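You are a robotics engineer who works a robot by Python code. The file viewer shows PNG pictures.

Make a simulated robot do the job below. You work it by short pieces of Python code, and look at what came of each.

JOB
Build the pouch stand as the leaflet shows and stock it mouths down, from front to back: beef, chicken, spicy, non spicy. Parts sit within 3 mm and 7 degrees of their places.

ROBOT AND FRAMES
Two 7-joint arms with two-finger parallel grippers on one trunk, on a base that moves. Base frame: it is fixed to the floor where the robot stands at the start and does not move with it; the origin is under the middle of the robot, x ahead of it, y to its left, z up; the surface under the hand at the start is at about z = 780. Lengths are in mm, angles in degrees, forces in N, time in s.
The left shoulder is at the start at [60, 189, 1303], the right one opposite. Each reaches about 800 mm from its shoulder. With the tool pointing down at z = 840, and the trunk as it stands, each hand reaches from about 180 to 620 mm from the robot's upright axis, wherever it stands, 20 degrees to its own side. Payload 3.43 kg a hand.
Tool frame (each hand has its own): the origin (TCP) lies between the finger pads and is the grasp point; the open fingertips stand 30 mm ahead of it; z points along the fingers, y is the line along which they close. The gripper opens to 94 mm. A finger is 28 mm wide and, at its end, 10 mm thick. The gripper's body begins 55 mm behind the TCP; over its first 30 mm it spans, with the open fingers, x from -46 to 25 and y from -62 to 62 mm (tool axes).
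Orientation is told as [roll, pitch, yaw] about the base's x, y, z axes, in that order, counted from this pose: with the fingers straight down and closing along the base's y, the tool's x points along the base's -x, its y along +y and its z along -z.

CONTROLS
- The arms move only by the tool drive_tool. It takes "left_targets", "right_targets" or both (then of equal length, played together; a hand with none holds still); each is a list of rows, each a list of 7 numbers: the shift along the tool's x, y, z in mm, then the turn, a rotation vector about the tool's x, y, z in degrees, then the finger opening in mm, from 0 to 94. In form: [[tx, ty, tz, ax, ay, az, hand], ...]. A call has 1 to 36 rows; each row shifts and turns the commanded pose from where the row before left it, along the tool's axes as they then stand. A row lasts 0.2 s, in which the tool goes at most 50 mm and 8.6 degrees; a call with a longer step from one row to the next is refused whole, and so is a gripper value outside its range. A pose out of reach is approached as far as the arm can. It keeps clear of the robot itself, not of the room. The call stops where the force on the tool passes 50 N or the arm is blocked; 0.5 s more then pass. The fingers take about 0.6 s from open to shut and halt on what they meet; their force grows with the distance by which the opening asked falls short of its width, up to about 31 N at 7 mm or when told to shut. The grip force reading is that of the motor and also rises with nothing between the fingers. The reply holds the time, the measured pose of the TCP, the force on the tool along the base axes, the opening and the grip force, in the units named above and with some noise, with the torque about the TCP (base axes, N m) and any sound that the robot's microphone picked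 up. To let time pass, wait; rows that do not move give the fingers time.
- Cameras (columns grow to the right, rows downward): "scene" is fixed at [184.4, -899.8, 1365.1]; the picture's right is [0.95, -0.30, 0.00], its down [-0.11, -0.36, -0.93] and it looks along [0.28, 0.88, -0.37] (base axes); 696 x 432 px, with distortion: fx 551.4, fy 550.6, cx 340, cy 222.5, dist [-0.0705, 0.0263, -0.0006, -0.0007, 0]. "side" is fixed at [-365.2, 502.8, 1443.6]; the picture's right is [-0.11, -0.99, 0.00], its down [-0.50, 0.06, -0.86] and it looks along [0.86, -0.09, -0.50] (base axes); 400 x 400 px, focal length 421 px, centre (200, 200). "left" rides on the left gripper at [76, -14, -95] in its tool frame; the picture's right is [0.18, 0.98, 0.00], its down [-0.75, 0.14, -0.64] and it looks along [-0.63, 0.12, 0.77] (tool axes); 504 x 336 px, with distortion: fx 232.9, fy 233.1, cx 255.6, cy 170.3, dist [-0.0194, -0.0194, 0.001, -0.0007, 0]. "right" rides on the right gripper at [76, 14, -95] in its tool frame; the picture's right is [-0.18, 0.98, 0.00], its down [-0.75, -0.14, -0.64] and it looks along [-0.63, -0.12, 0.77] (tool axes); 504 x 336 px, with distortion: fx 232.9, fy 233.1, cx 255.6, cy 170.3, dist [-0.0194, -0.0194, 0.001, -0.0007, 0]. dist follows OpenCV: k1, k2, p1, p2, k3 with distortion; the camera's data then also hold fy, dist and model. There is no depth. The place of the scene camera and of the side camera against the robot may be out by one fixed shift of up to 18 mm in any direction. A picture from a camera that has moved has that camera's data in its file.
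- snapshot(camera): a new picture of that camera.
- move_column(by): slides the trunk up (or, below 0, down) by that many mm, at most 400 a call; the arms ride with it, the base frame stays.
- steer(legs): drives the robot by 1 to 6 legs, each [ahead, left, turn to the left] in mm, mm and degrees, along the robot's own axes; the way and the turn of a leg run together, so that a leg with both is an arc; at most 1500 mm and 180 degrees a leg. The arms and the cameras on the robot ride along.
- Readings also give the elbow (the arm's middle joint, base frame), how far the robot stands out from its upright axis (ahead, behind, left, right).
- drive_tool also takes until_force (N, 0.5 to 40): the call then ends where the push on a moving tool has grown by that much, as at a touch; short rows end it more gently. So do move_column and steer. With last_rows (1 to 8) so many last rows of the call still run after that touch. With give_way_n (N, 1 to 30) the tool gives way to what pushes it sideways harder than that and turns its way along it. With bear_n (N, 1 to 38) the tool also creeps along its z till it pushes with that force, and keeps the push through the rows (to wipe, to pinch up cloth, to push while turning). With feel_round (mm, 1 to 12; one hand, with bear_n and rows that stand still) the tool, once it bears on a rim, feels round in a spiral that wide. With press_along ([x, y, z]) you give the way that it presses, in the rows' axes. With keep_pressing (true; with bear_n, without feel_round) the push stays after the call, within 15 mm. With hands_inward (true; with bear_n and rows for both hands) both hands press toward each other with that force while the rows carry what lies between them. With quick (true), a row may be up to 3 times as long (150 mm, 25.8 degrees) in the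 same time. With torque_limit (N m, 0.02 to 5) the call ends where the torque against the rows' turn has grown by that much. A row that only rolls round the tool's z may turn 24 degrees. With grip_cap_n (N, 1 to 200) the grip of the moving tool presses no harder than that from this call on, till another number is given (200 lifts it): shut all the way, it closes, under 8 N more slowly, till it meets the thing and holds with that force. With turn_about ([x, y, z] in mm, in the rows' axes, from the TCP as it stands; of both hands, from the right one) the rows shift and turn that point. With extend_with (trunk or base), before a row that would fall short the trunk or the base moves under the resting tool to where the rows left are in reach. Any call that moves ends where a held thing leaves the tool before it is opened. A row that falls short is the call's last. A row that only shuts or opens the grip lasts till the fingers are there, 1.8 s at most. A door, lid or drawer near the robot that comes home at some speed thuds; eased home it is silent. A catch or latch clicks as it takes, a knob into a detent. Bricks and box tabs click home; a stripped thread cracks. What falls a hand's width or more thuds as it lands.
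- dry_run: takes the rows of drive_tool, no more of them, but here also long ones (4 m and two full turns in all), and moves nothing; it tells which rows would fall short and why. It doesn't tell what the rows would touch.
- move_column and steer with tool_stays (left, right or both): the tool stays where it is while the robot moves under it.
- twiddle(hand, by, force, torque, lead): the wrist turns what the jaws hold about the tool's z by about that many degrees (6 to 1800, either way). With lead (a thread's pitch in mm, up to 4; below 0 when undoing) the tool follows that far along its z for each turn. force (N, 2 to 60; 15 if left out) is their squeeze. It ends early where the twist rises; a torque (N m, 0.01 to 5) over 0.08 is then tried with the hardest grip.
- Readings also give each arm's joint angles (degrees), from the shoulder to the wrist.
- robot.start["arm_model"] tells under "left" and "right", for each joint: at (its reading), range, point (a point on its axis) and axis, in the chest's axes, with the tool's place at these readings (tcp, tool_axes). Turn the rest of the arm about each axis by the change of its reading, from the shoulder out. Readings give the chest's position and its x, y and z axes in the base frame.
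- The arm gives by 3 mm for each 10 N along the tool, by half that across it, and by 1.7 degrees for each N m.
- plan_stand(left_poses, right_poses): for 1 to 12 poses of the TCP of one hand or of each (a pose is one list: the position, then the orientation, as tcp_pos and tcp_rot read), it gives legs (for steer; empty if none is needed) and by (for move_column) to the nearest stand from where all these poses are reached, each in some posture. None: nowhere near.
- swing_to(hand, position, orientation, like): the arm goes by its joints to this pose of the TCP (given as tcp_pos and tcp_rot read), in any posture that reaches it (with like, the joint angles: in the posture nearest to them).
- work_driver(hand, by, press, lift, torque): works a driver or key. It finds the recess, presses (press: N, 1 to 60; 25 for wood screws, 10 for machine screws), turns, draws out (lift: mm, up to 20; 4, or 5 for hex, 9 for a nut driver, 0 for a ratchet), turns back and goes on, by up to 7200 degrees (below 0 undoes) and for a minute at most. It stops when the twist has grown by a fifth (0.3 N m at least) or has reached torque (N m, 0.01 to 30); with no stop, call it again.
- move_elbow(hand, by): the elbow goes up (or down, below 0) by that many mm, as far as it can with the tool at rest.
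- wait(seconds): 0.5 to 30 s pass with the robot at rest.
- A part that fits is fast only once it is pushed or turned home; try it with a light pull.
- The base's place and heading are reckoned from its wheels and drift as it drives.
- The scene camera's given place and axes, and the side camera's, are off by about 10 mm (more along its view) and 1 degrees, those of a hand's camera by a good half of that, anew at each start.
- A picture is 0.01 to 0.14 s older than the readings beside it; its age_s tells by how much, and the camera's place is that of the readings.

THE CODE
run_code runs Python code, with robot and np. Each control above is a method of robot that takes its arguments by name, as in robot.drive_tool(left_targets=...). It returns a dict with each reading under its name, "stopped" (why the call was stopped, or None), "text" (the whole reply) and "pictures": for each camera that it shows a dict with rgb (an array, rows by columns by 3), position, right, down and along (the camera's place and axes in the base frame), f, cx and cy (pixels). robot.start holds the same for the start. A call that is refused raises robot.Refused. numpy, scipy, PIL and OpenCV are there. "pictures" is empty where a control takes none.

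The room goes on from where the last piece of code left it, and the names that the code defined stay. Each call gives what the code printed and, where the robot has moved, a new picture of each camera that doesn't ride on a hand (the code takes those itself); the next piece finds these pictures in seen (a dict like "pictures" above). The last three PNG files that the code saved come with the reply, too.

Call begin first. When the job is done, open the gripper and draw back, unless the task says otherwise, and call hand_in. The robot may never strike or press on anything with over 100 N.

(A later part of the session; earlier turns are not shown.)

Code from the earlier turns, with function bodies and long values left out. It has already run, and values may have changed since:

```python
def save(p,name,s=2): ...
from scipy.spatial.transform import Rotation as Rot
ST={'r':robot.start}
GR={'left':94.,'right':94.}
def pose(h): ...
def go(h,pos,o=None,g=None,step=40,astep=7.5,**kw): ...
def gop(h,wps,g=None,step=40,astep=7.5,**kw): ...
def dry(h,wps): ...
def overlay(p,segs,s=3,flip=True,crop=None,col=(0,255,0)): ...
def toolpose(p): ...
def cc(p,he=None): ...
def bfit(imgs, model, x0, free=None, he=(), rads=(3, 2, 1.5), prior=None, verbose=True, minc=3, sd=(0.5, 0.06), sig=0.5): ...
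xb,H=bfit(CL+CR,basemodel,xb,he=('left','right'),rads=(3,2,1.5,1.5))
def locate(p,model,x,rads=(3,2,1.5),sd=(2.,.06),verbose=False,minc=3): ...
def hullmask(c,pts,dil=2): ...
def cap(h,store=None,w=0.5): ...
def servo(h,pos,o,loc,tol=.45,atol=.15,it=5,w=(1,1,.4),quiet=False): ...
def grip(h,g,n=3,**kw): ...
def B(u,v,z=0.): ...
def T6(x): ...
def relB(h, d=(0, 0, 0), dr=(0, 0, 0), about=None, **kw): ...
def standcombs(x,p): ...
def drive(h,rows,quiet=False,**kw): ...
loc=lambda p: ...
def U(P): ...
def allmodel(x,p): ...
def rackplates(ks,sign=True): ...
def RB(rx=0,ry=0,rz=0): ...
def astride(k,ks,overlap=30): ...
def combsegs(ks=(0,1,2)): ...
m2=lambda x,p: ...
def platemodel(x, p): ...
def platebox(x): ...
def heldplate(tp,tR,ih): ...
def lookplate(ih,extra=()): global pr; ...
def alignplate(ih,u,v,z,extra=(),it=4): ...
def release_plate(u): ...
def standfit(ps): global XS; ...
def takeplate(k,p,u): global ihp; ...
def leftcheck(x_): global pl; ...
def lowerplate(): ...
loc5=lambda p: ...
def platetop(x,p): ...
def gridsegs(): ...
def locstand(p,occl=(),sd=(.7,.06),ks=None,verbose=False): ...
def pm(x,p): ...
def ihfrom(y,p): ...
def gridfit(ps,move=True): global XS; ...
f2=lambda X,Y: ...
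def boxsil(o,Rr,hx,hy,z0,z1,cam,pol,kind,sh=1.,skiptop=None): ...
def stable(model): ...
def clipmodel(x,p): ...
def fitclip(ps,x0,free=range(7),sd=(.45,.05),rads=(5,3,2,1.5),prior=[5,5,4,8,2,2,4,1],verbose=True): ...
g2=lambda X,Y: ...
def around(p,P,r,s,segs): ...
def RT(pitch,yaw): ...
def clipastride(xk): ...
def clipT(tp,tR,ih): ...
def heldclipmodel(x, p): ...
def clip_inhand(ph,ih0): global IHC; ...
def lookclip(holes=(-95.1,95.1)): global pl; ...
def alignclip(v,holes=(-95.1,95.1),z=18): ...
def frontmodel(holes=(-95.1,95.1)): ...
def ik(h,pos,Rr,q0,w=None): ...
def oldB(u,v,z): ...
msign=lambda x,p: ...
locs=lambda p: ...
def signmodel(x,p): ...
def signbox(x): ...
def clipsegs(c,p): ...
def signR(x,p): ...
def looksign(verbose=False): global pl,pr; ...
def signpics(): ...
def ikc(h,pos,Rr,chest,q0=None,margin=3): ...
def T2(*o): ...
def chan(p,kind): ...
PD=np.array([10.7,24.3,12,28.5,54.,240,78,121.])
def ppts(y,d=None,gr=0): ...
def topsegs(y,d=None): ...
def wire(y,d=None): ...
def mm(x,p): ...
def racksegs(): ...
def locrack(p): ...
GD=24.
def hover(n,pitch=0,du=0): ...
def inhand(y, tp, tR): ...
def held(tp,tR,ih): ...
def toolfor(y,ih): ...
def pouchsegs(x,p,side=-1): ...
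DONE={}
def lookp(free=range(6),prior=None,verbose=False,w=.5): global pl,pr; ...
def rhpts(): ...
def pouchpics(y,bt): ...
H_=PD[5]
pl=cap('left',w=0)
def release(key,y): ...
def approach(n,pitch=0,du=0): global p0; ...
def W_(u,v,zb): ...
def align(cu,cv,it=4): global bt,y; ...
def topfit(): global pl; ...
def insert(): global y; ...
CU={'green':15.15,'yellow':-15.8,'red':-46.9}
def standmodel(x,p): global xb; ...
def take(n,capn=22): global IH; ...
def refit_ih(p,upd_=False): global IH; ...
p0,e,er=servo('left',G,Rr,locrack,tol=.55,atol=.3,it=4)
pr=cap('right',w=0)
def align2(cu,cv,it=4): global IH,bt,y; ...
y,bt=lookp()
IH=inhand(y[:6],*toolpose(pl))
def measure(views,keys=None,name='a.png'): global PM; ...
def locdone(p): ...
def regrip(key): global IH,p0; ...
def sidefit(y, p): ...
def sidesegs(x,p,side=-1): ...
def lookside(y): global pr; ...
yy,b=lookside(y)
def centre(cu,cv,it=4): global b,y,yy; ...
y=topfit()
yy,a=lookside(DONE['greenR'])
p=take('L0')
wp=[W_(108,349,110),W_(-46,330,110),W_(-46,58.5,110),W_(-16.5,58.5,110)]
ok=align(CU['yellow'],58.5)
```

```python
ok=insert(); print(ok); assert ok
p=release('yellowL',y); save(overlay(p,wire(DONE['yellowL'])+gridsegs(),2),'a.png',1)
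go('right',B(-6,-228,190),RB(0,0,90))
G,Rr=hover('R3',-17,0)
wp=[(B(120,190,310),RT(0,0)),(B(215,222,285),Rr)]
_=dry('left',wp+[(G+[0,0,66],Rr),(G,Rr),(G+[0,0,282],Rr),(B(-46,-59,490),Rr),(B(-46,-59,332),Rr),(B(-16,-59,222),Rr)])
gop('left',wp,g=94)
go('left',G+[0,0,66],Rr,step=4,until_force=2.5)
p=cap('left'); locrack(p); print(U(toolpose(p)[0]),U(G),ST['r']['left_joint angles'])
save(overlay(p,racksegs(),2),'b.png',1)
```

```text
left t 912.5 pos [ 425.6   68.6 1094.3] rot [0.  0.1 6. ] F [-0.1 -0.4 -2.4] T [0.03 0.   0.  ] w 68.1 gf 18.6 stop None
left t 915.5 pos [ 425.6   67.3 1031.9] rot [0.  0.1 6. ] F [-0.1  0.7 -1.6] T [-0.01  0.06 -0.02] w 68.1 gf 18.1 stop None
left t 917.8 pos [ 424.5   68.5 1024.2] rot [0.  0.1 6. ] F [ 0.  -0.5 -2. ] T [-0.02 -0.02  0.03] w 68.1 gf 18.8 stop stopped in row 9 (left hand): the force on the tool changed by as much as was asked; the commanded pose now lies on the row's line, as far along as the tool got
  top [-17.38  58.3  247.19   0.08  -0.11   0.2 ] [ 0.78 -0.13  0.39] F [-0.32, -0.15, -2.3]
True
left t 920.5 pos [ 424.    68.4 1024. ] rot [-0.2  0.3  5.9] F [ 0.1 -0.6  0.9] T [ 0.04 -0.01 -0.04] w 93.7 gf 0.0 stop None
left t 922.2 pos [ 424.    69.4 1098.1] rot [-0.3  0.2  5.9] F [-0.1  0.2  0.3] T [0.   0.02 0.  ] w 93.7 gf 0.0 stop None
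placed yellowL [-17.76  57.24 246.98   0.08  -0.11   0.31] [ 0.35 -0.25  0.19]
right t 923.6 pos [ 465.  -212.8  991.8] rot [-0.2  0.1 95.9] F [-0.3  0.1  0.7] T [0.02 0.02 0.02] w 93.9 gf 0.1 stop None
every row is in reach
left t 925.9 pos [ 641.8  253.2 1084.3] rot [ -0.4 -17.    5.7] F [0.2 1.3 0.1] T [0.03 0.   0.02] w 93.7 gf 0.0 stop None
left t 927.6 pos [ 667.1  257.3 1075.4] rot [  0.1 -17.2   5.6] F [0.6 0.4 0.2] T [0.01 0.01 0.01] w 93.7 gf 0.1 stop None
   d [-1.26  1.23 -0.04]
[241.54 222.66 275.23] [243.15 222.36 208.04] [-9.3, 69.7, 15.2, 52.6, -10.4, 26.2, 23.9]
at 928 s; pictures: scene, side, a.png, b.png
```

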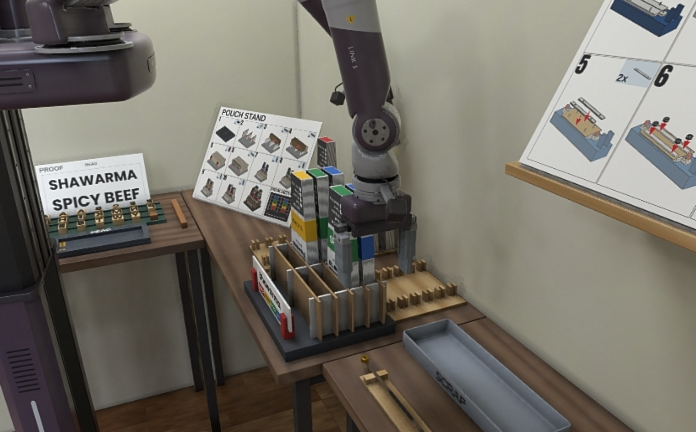

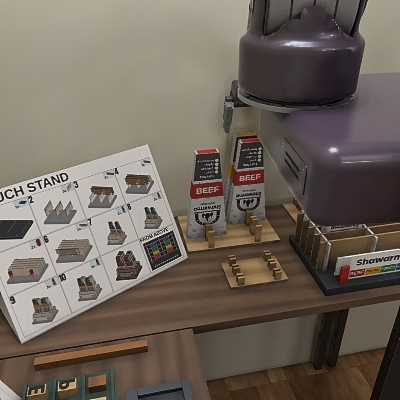

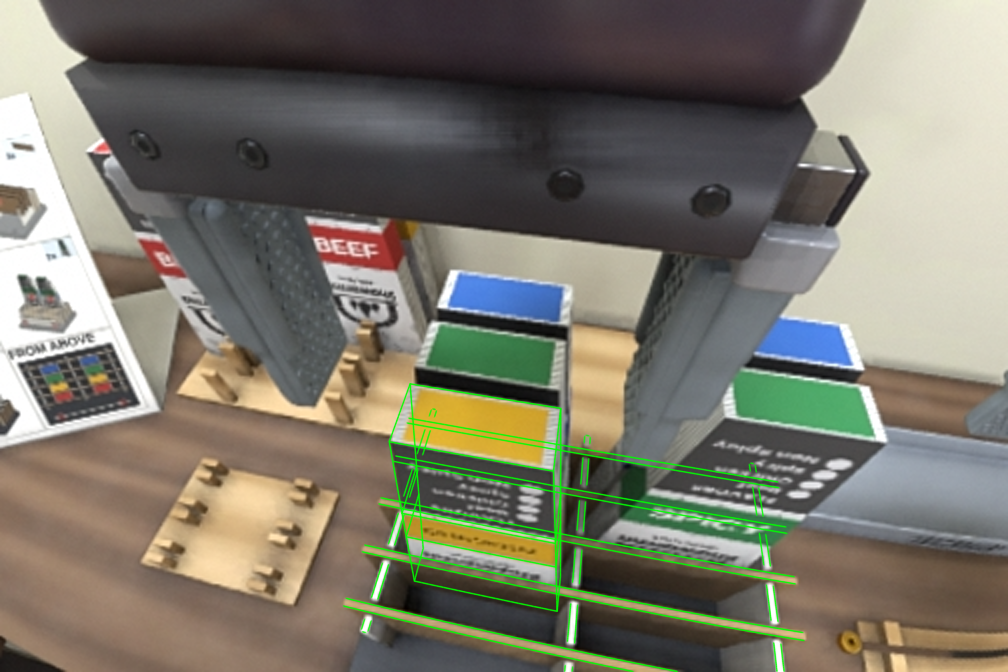

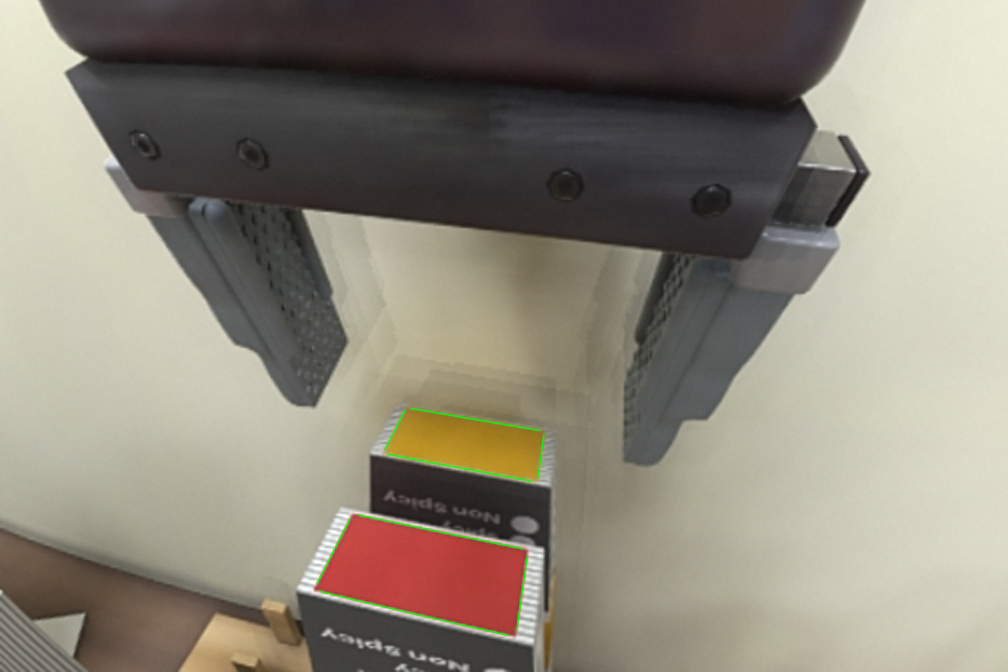

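```python
relB('left',(1,0,-67),step=5,until_force=3); assert not ST['r']['stopped']
p0,e,er=servo('left',G,Rr,locrack,tol=.55,atol=.3,it=4)
p=take('R3',200); y=refit_ih(p)
relB('left',(-6,0,20),step=5,until_force=3)
gop('left',[W_(236,222,268)],step=14)
p=cap('left'); y=refit_ih(p); print(y[:6],y[2]-H_); assert y[2]-H_>262
save(overlay(p,wire(y[:6])+racksegs(),2),'a.png',1)
```

```text
left t 931.3 pos [ 666.8  258.1 1007.5] rot [  0.2 -17.2   5.5] F [-0.6 -0.4  0.1] T [0.02 0.01 0.03] w 93.7 gf 0.0 stop None
   d [-0.47  1.15 -0.01]
  err [0.83 0.01 0.63] [-0.15  0.21 -0.08]
   d [ 0.12  1.12 -0.58]
  err [-0.14 -0.41 -0.2 ] [-0.28  0.18  0.41]
   d [-0.15  1.27  0.21]
  err [-0.64  0.11 -0.21] [ 0.25 -0.12 -0.1 ]
   d [-0.03  1.07 -0.01]
  err [-0.1   0.18  0.18] [-0.32 -0.04 -0.1 ]
   d [-1.05  1.02 -0.19]
  err [-0.11 -0.56 -0.72] [ 0.13 -0.25 -0.05]
left t 937.1 pos [ 667.9  258.6 1007. ] rot [  0.  -17.    5.6] F [ 0.2  0.  -0.1] T [ 0.02 -0.01  0.  ] w 75.8 gf 0.1 stop None
left t 938.1 pos [ 668.3  257.1 1007.7] rot [ -0.1 -16.7   5.7] F [ 0.6  0.4 -0.2] T [-0.01 -0.07  0.01] w 68.2 gf 31.3 stop None
left t 941.2 pos [ 666.5  257.1 1068.8] rot [  0.  -16.7   5.6] F [ 0.4  0.6 -3. ] T [0.01 0.02 0.01] w 68.2 gf 30.9 stop None
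[0.01, 0.16, -1.79]
  shift in hand [ 0.2  -0.06  0.85  0.06 -0.26  0.16]
left t 943.2 pos [ 660.8  256.  1089.3] rot [  0.  -16.7   5.6] F [ 0.3  0.3 -2.4] T [ 0.01 -0.02  0.02] w 68.2 gf 31.1 stop None
left t 946.6 pos [ 660.2  259.7 1293.4] rot [  0.  -16.7   5.6] F [ 0.4 -0.2 -1.9] T [ 0.    0.01 -0.03] w 68.2 gf 31.0 stop None
  shift in hand [ 0.21 -0.09  0.89  0.05 -0.17  0.17]
[235.86 223.71 515.86   0.15  -0.11  -0.18] 269.35987650526147
at 947 s; pictures: scene, side, a.png
```

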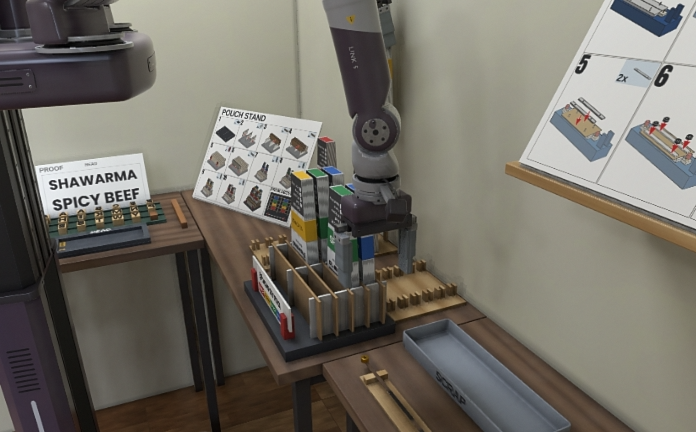

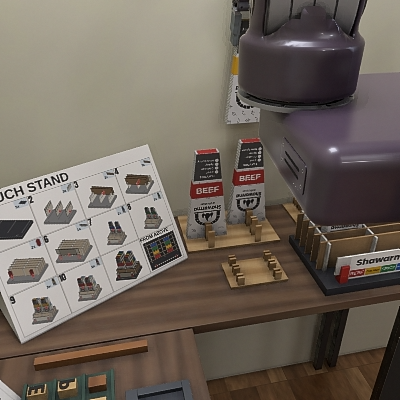

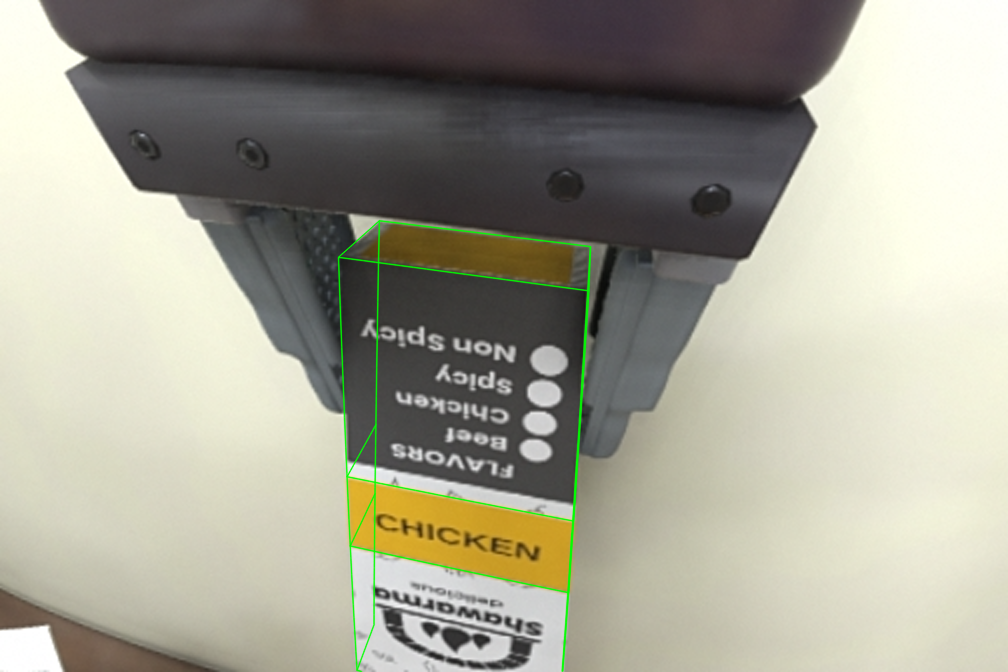

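```python
def smooth(h,pos,Rr,n=30,**kw):
    p,Rc=pose(h); rv=Rot.from_matrix(Rr@Rc.T).as_rotvec(); t=np.arange(1,n+1)/n; s=t-np.sin(2*np.pi*t)/(2*np.pi)
    wps=[(p+(pos-p)*k,Rot.from_rotvec(rv*k).as_matrix()@Rc) for k in s]
    rows=[]; pp,RR=p,Rc
    for q,Rq in wps:
        rows.append(list(RR.T@(q-pp))+list(Rot.from_matrix(RR.T@Rq).as_rotvec(degrees=True))+[GR[h]]); pp,RR=q,Rq
    return drive(h,[[float(a) for a in r] for r in rows],**kw)
smooth('left',*W_(-42,-59,268),n=36)
p=cap('left'); y=refit_ih(p); print(y[:6]); assert abs(y[4])<2.5
smooth('left',*W_(-42,-59,105),n=18)
p=cap('left'); y=refit_ih(p,True)
y,bt=lookp(w=0); IH=inhand(y[:6],*toolpose(pl)); pouchpics(y,bt)
```

```text
left t 954.6 pos [ 414.   -52.5 1292.4] rot [ -0.3 -16.6   6.3] F [-0.3 -0.3 -2.3] T [0.01 0.01 0.02] w 68.2 gf 30.8 stop None
  shift in hand [ 0.41 -0.09  0.86  0.09  0.    0.2 ]
[-42.01 -61.31 516.44  -0.13   0.13   0.38]
left t 958.7 pos [ 413.3  -50.  1129.4] rot [  0.  -17.3   6.2] F [ 0.1  0.6 -3.2] T [ 0.   -0.01  0.01] w 68.2 gf 30.8 stop None
  shift in hand [ 0.57 -0.09  0.83  0.09  0.18  0.2 ]
  top [-42.03 -58.99 352.47   0.18  -0.37   0.38] bottom [-40.44 -58.2  105.98] (by hand [-40.33 -58.19 106.  ] ) d [ 0.25 -0.23 -0.38] [-0.05 -0.7  -0.73]
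at 959 s; pictures: scene, side, a.png
```

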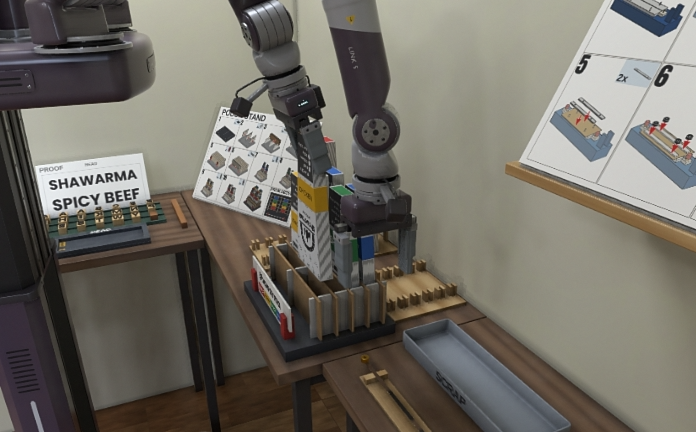

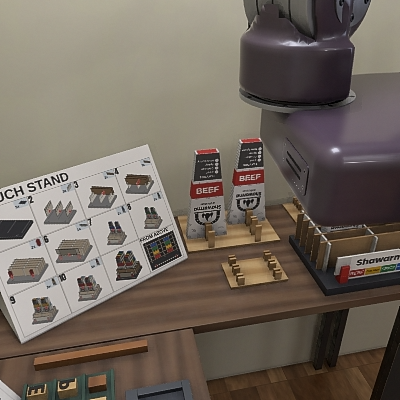

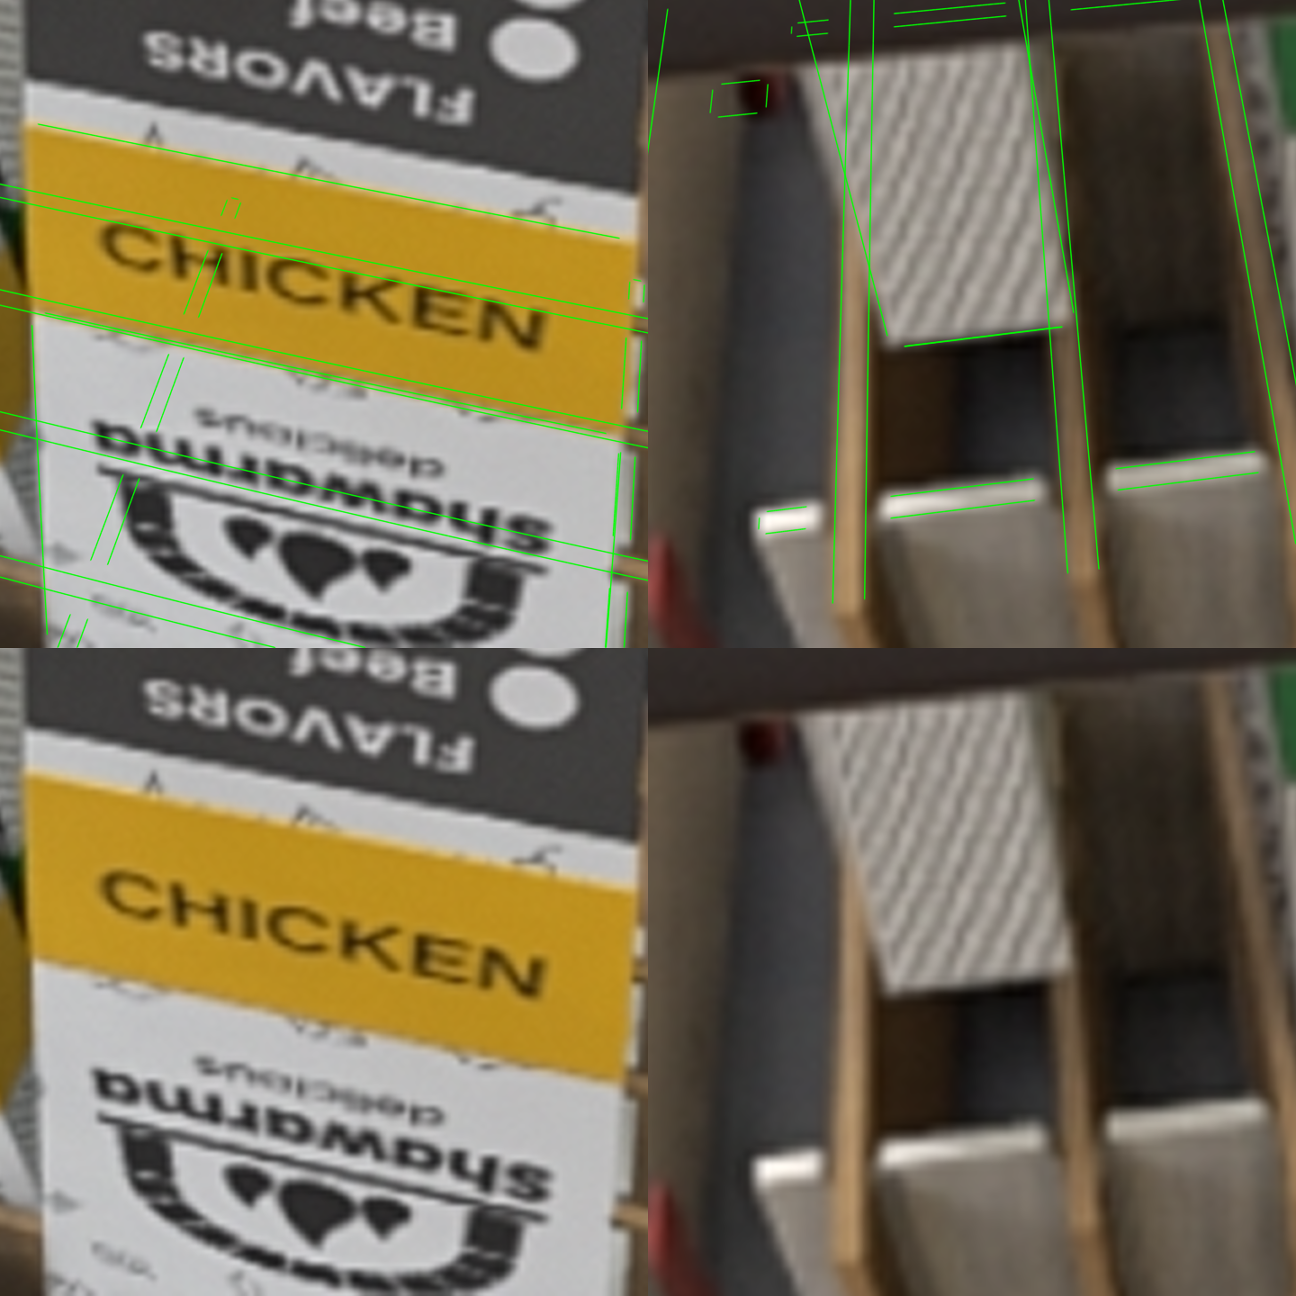

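```python
relB('left',(23,-0.6,-14),dr=(0,0,-.3),about=B(*bt),step=3,hold=1,until_force=2.5)
ok=align2(CU['yellow'],-58.9); print(ok); pouchpics(y,bt); assert ok
relB('left',(0,0,-16),step=2,hold=1,until_force=2); assert not ST['r']['stopped']
y,bt=lookp(); IH=inhand(y[:6],*toolpose(pl))
relB('left',(CU['yellow']-y[0],-59-y[1],-(y[2]-H_-5)),step=4,hold=1,until_force=2.5); assert not ST['r']['stopped']
centre(-15.6,-59); save(b,'b.png',1)
```

```text
left t 961.5 pos [ 434.5  -48.1 1114.3] rot [  0.  -17.1   5.6] F [-0.3 -0.3 -2.4] T [-0.02  0.01  0.  ] w 68.2 gf 30.9 stop None
  top [-19.08 -59.08 337.83   0.25  -0.13  -0.2 ] bottom [-18.54 -58.    91.33] (by hand [-18.41 -58.14  91.33] ) d [ 0.08  0.31 -0.14] [ 0.03 -0.67 -0.7 ]
left t 963.3 pos [ 437.9  -48.8 1110.4] rot [  0.  -17.2   5.6] F [-0.2 -0.3 -2.5] T [ 0.02  0.   -0.01] w 68.2 gf 30.9 stop None
  top [-16.28 -60.35 332.86   0.23  -0.13  -0.15] bottom [-15.74 -59.34  86.36] (by hand [-15.69 -59.35  86.35] ) d [ 0.32  0.34 -0.43] [ 0.04 -0.75 -0.7 ]
True
left t 965.7 pos [ 437.8  -49.3 1093.2] rot [  0.  -17.2   5.6] F [ 0.2  0.3 -1.9] T [ 0.02  0.   -0.01] w 68.2 gf 31.2 stop None
  top [-16.02 -60.47 316.99   0.2   -0.05  -0.13] bottom [-15.79 -59.63  70.49] (by hand [-15.68 -59.54  70.52] ) d [ 0.99  0.17 -0.16] [ 0.07 -0.7  -0.68]
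left t 970.1 pos [ 437.4  -48.  1027.6] rot [  0.  -17.2   5.6] F [-0.8 -0.4 -3.6] T [ 0.   -0.01  0.  ] w 68.2 gf 30.9 stop None
  top [-15.54 -59.17 251.23   0.21  -0.06  -0.07] [0.69 0.17 0.56] F [0.28, 0.02, -2.22]
  side u -15.140415094691136 [ 0.07 -0.67 -0.65]
  e [-0.58 -0.36  0.  ]
left t 971.4 pos [ 437.7  -47.1 1028.8] rot [  0.  -17.2   5.6] F [ 0.1  0.5 -1.4] T [0.03 0.01 0.01] w 68.2 gf 30.6 stop None
  top [-16.24 -59.27 251.34   0.22  -0.11  -0.08] [ 0.44  0.25 -0.73] F [0.07, 0.16, -2.23]
  side u -15.789946410310128 [ 0.12 -0.7  -0.67]
  e [ 0.05 -0.3   0.  ]
at 972 s; pictures: scene, side, a.png, b.png
```

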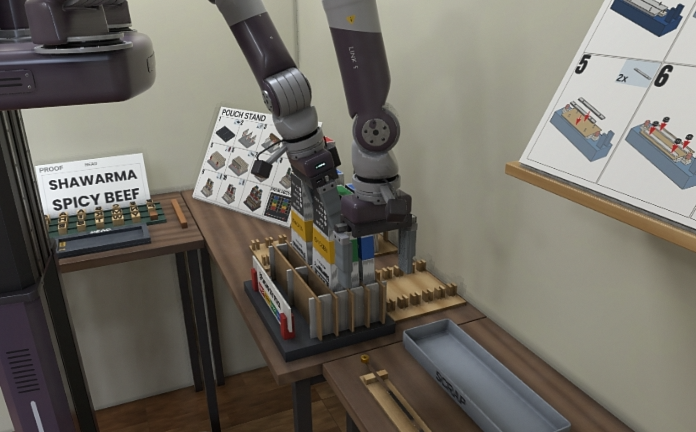

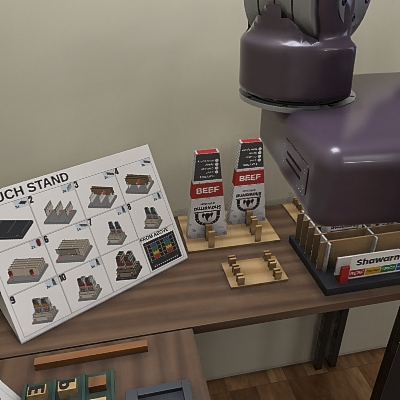

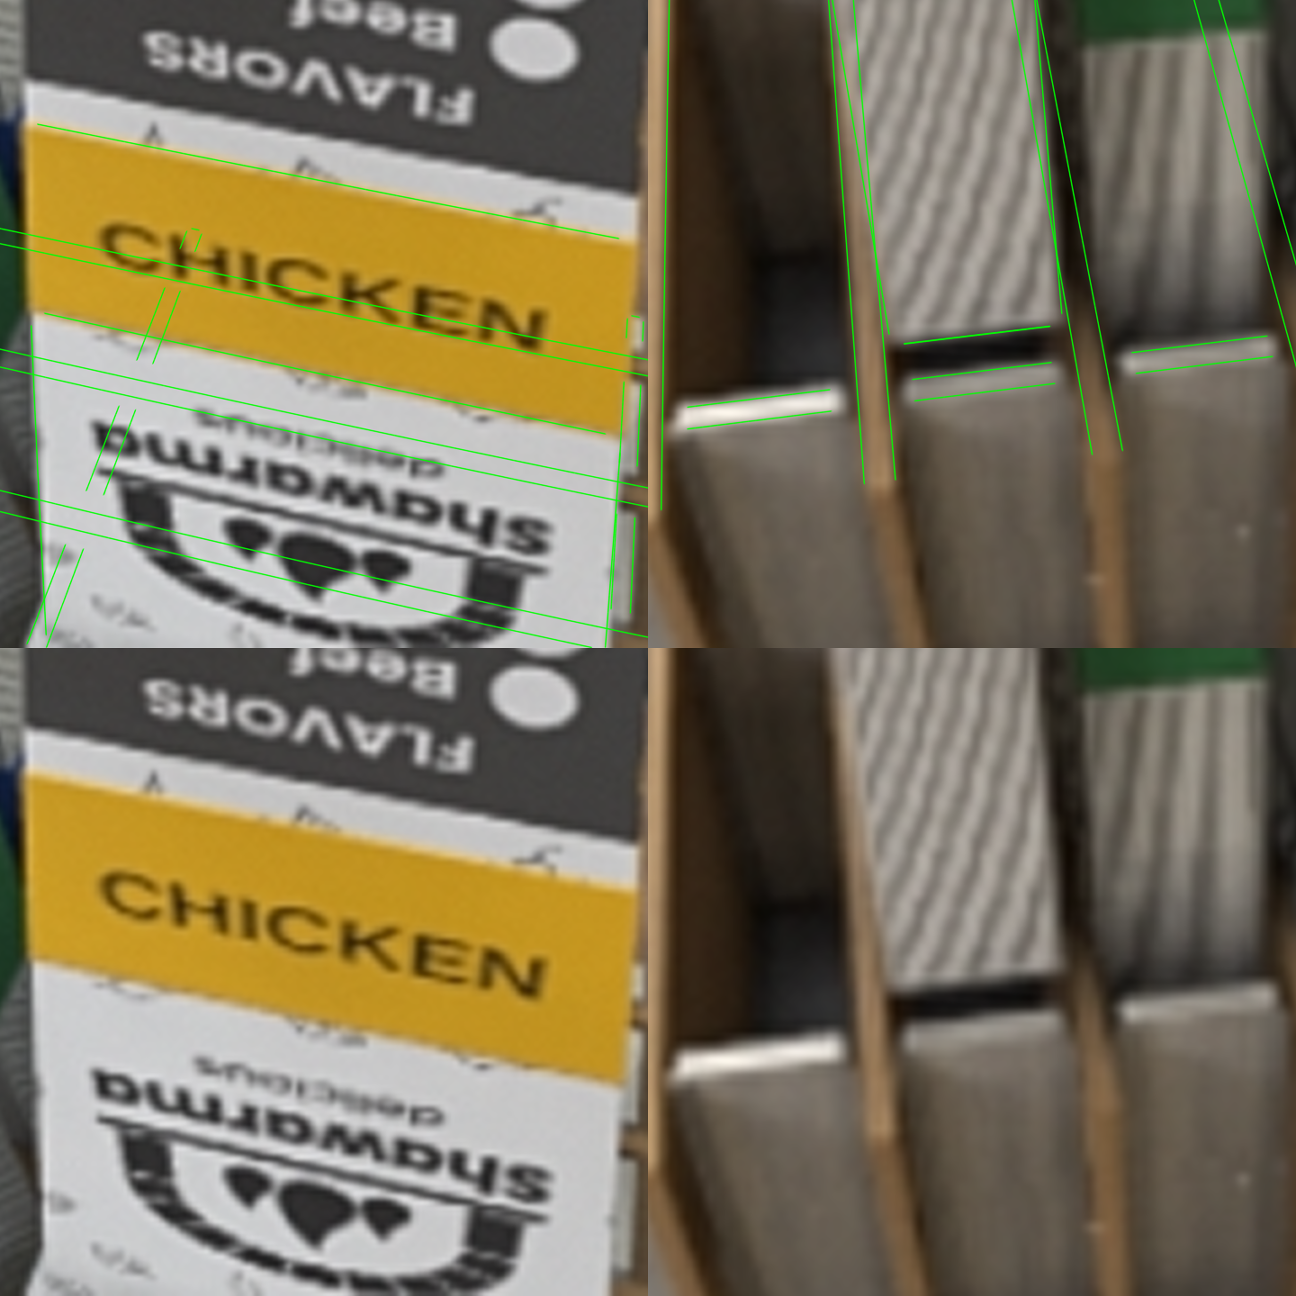

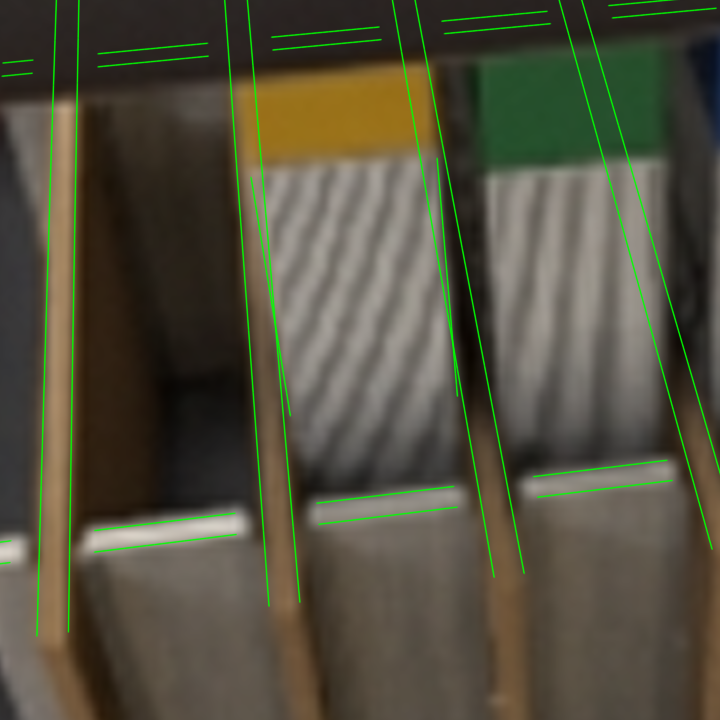

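```python
relB('left',(0,0,-9),step=1.,hold=2,until_force=2.5)
y=topfit(); assert abs(y[2]-H_)<1.6
p=release('yellowR',y); yy,a=lookside(DONE['yellowR'])
measure([(-20,-50,310,0),(-20,55,310,0),(-45,0,330,0),(10,5,330,0)])
```

```text
left t 973.7 pos [ 438.2  -47.1 1023. ] rot [  0.  -17.1   5.6] F [-0.2 -0.7 -2.9] T [-0.01  0.    0.  ] w 68.2 gf 31.1 stop stopped in row 7 (left hand): the force on the tool changed by as much as was asked; the commanded pose now lies on the row's line, as far along as the tool got
  top [-15.99 -59.05 246.65   0.22  -0.09  -0.09] [0.52 0.3  0.21] F [-0.17, 0.12, -2.33]
left t 976.0 pos [ 438.   -48.1 1022.9] rot [ -0.2 -17.1   5.7] F [ 0.4 -0.5  0. ] T [-0.01  0.   -0.03] w 93.7 gf 0.1 stop None
left t 977.9 pos [ 438.6  -47.2 1098.7] rot [ -0.2 -17.1   5.7] F [ 0.  -0.7 -0.1] T [-0.02 -0.01  0.02] w 93.7 gf 0.1 stop None
placed yellowR [-16.85 -58.06 246.68   0.22  -0.09   0.12] [ 0.18  0.51 -0.83]
  side u -16.136097540300685 [ 0.09 -0.75 -0.66]
left t 979.4 pos [ 432.8  -40.1 1109.4] rot [ 0.3 -0.3  5.7] F [-0.7  0.2 -0.3] T [ 0.   -0.03  0.02] w 93.7 gf 0.1 stop None
left t 980.8 pos [ 423.6   64.1 1110.4] rot [-0.5  0.   6.2] F [-0.1  1.1 -0.7] T [-0.02  0.02 -0.04] w 93.7 gf 0.1 stop None
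left t 982.2 pos [ 403.     8.3 1130.9] rot [-0.1  0.   6.1] F [-0.2  0.   0.5] T [ 0.06 -0.02  0.  ] w 93.7 gf 0.1 stop None
left t 983.5 pos [ 457.8   16.9 1131.2] rot [-0.1  0.3  5.6] F [-0.9  0.5 -0.8] T [-0.01  0.   -0.02] w 93.7 gf 0.1 stop None
 n [138, 188, 118, 186] mad [0.12 0.19 0.12 0.13]
 x [ 46.97  58.19  -0.09  45.96 -59.55   0.29  14.83  58.51  -0.11  14.25 -59.2    0.01 -17.23  57.35   0.32 -16.37 -58.2   -0.14 245.93]
 sd [0.11 0.14 0.35 0.12 0.12 0.33 0.09 0.12 0.27 0.08 0.09 0.22 0.06 0.09 0.2  0.06 0.07 0.17 0.1 ]
blueL [ 46.97  58.19 245.93   0.     0.    -0.09]
blueR [ 45.96 -59.55 245.93   0.     0.     0.29]
greenL [ 14.83  58.51 245.93   0.     0.    -0.11]
greenR [ 14.25 -59.2  245.93   0.     0.     0.01]
yellowL [-17.23  57.35 245.93   0.     0.     0.32]
yellowR [-16.37 -58.2  245.93   0.     0.    -0.14]
[array([-0.41, -0.18, -0.02]), array([ 0.07, -0.28,  0.14]), array([ 0.3 , -0.37,  0.26]), array([-0.1 ,  0.34,  0.22])]
at 984 s; pictures: scene, side, a.png
```

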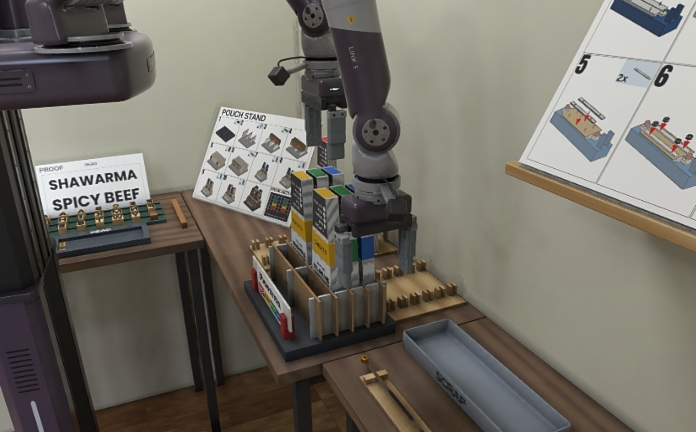

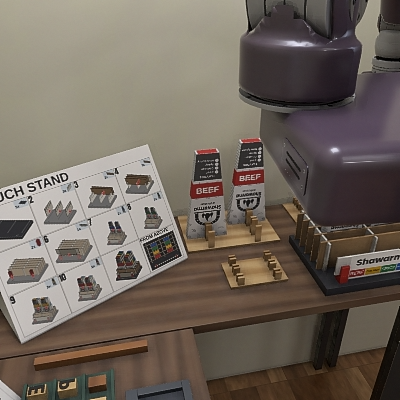

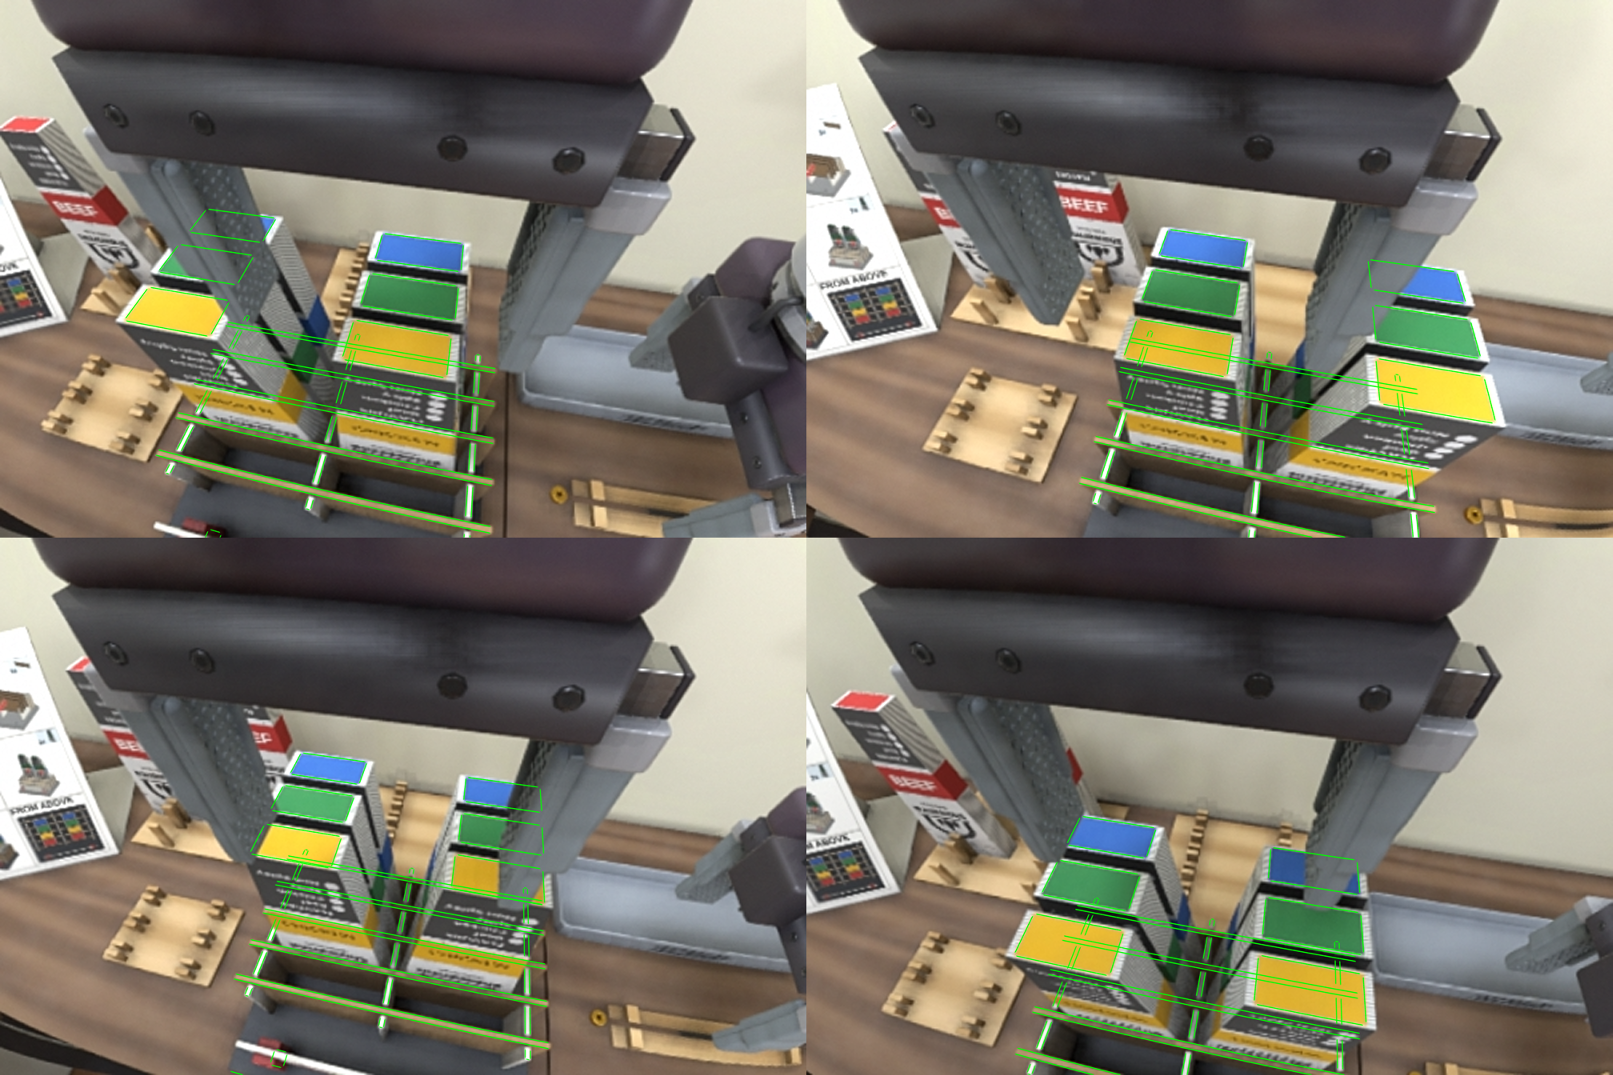

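```python
def topfit2():
    global pl
    pl=cap('left'); y=held(*toolpose(pl),IH); m0=pl['mask']
    mk=m0|hullmask(cc(pl),ppts(y,gr=1),1)|hullmask(cc(pl),rhpts(),1)
    for z in DONE.values(): mk=mk|hullmask(cc(pl),ppts(z,gr=1.5),1)
    pl['mask']=mk; locate(pl,lambda x,p:gridsegs(),xb,sd=(.7,.06),minc=5,rads=(2.5,2,1.5)); pl['mask']=m0
    y0=np.r_[held(*toolpose(pl),IH),PD[2:]]
    y=bfit([pl],lambda x,p:pouchsegs(x,p)[:6],y0,free=range(6),prior=[.7,.7,.5,.2,.2,.3]+[1]*6,sd=(.01,.001),rads=(3,2,1.5),minc=6,verbose=False)[:6]
    o,Rr=T6(y); bt=U(o-Rr[:,2]*H_); print('  top',y,'bottom',bt,pl['d'][:3]); return y,bt
def centre2(cu,cv,it=4):
    global y,bt
    for i in range(it+1):
        y,bt=topfit2(); e=np.array([cu,cv,0])-np.r_[(.7*bt+.3*y[:3])[:2],0]; print('  e',e)
        if np.abs(e).max()<.55 or i==it: return
        relB('left',e*(1 if i==0 else .7),step=1,hold=1)
regrip('yellowL')
centre2(-15.8,58.8)
relB('left',(0,0,-9),step=1.,hold=2,until_force=2.5)
y,bt=topfit2(); assert abs(y[2]-H_)<1.6
p=release('yellowL',y)
measure([(-20,55,310,0),(10,5,330,0)],keys=['yellowL','yellowR','greenL'])
```

```text
left t 984.9 pos [ 424.9   67.1 1092.3] rot [0.3 0.1 6.3] F [-0.5  0.   1. ] T [-0.03  0.01  0.01] w 93.7 gf 0.1 stop None
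left t 988.2 pos [ 424.8   67.7 1022.5] rot [ 0.  -0.1  6.1] F [0.3 0.  0.1] T [-0.02  0.02  0.03] w 93.7 gf 0.1 stop None
   d [0.07 0.05 0.1 ]
  err [ 0.69 -0.91 -0.07] [0.08 0.15 0.08]
   d [ 0.04 -0.95 -0.28]
  err [ 0.61 -0.18 -0.08] [0.11 0.15 0.08]
   d [ 0.38 -0.18  0.8 ]
  err [-0.21  0.31  0.37] [ 0.06  0.08 -0.44]
   d [-0.01 -0.6  -0.5 ]
  err [-0.07 -0.15  0.25] [-0.02  0.05  0.05]
left t 992.8 pos [ 426.2   67.6 1023.2] rot [0.2 0.1 6.1] F [0.3 1.2 0.2] T [-0.01 -0.03 -0.02] w 76.4 gf 0.1 stop None
left t 994.0 pos [ 426.3   67.6 1023.3] rot [0.2 0.3 6.2] F [-0.1 -0.6 -0.8] T [-0.03  0.05  0.  ] w 68.4 gf 18.2 stop None
left t 995.2 pos [ 425.4   67.3 1026.3] rot [0.3 0.2 6.2] F [ 0.5 -0.2 -3.1] T [ 0.01 -0.02 -0.02] w 68.4 gf 18.3 stop None
  top [-17.84  56.19 250.12   0.31  -0.1    0.4 ] bottom [-17.4   57.53   3.63] [0.03 0.01 0.24]
  e [1.73 1.67 0.  ]
left t 996.6 pos [ 427.6   69.1 1026.8] rot [0.3 0.2 6.2] F [-0.2 -0.4 -1.3] T [-0.02  0.04 -0.02] w 68.4 gf 18.4 stop None
  top [-15.68  58.77 250.21   0.3   -0.12   0.37] bottom [-15.17  60.07   3.72] [-0.42  0.19 -0.67]
  e [-0.48 -0.88  0.  ]
left t 997.6 pos [ 427.4   68.2 1026.6] rot [0.3 0.2 6.2] F [-0.1  0.  -2.2] T [-0.03 -0.01 -0.02] w 68.4 gf 18.4 stop None
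  top [-15.5   58.12 250.34   0.27  -0.09   0.38] bottom [-15.13  59.29   3.85] [-0.15  1.    0.34]
  e [-0.56 -0.14  0.  ]
left t 998.6 pos [ 425.6   68.1 1027. ] rot [0.3 0.2 6.2] F [ 0.7  0.7 -2.8] T [-0.01  0.03 -0.06] w 68.4 gf 18.4 stop None
  top [-16.36  57.67 250.77   0.3   -0.11   0.4 ] bottom [-15.89  58.96   4.27] [-0.11  0.37  0.44]
  e [0.24 0.23 0.  ]
left t 1001.1 pos [ 428.4   67.5 1022.8] rot [0.1 0.4 6.2] F [-0.5 -0.6 -0.6] T [-0.07  0.02  0.01] w 68.4 gf 18.6 stop stopped in row 7 (left hand): the force on the tool changed by as much as was asked; the commanded pose now lies on the row's line, as far along as the tool got
  top [-16.18  57.75 246.73   0.2   -0.15   0.37] bottom [-15.56  58.59   0.24] [-0.88  0.41 -0.14]
left t 1003.4 pos [ 427.9   67.6 1023.1] rot [0.3 0.1 6.3] F [-0.3 -0.4  0.1] T [ 0.03 -0.03 -0.02] w 94.0 gf 0.0 stop None
left t 1005.2 pos [ 425.9   69.8 1097. ] rot [0.2 0.  6.3] F [-0.8  0.5  0.2] T [-0.01  0.   -0.02] w 94.0 gf 0.0 stop None
placed yellowL [-16.19  57.65 246.68   0.2   -0.15   0.41] [ 0.78 -0.43  0.09]
left t 1006.4 pos [ 422.9   62.6 1110.8] rot [-0.3 -0.3  5.8] F [-0.8  0.7  0.7] T [-0.01 -0.03  0.  ] w 94.0 gf 0.0 stop None
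left t 1007.7 pos [ 460.4   18.4 1130.8] rot [0.1 0.3 5.8] F [ 0.2  0.1 -0.2] T [0.01 0.02 0.02] w 94.0 gf 0.1 stop None
 n [115, 114] mad [0.21 0.23]
 x [-15.6   57.97   0.43 -15.96 -58.58  -0.09  15.2   58.83  -0.13 245.17]
 sd [0.09 0.12 0.25 0.09 0.12 0.22 0.13 0.13 0.31 0.2 ]
yellowL [-15.6   57.97 245.17   0.     0.     0.43]
yellowR [-15.96 -58.58 245.17   0.     0.    -0.09]
greenL [ 15.2   58.83 245.17   0.     0.    -0.13]
[array([0.67, 0.21, 0.58]), array([-0.66,  1.  ,  0.28])]
at 1008 s; pictures: scene, side, a.png
```

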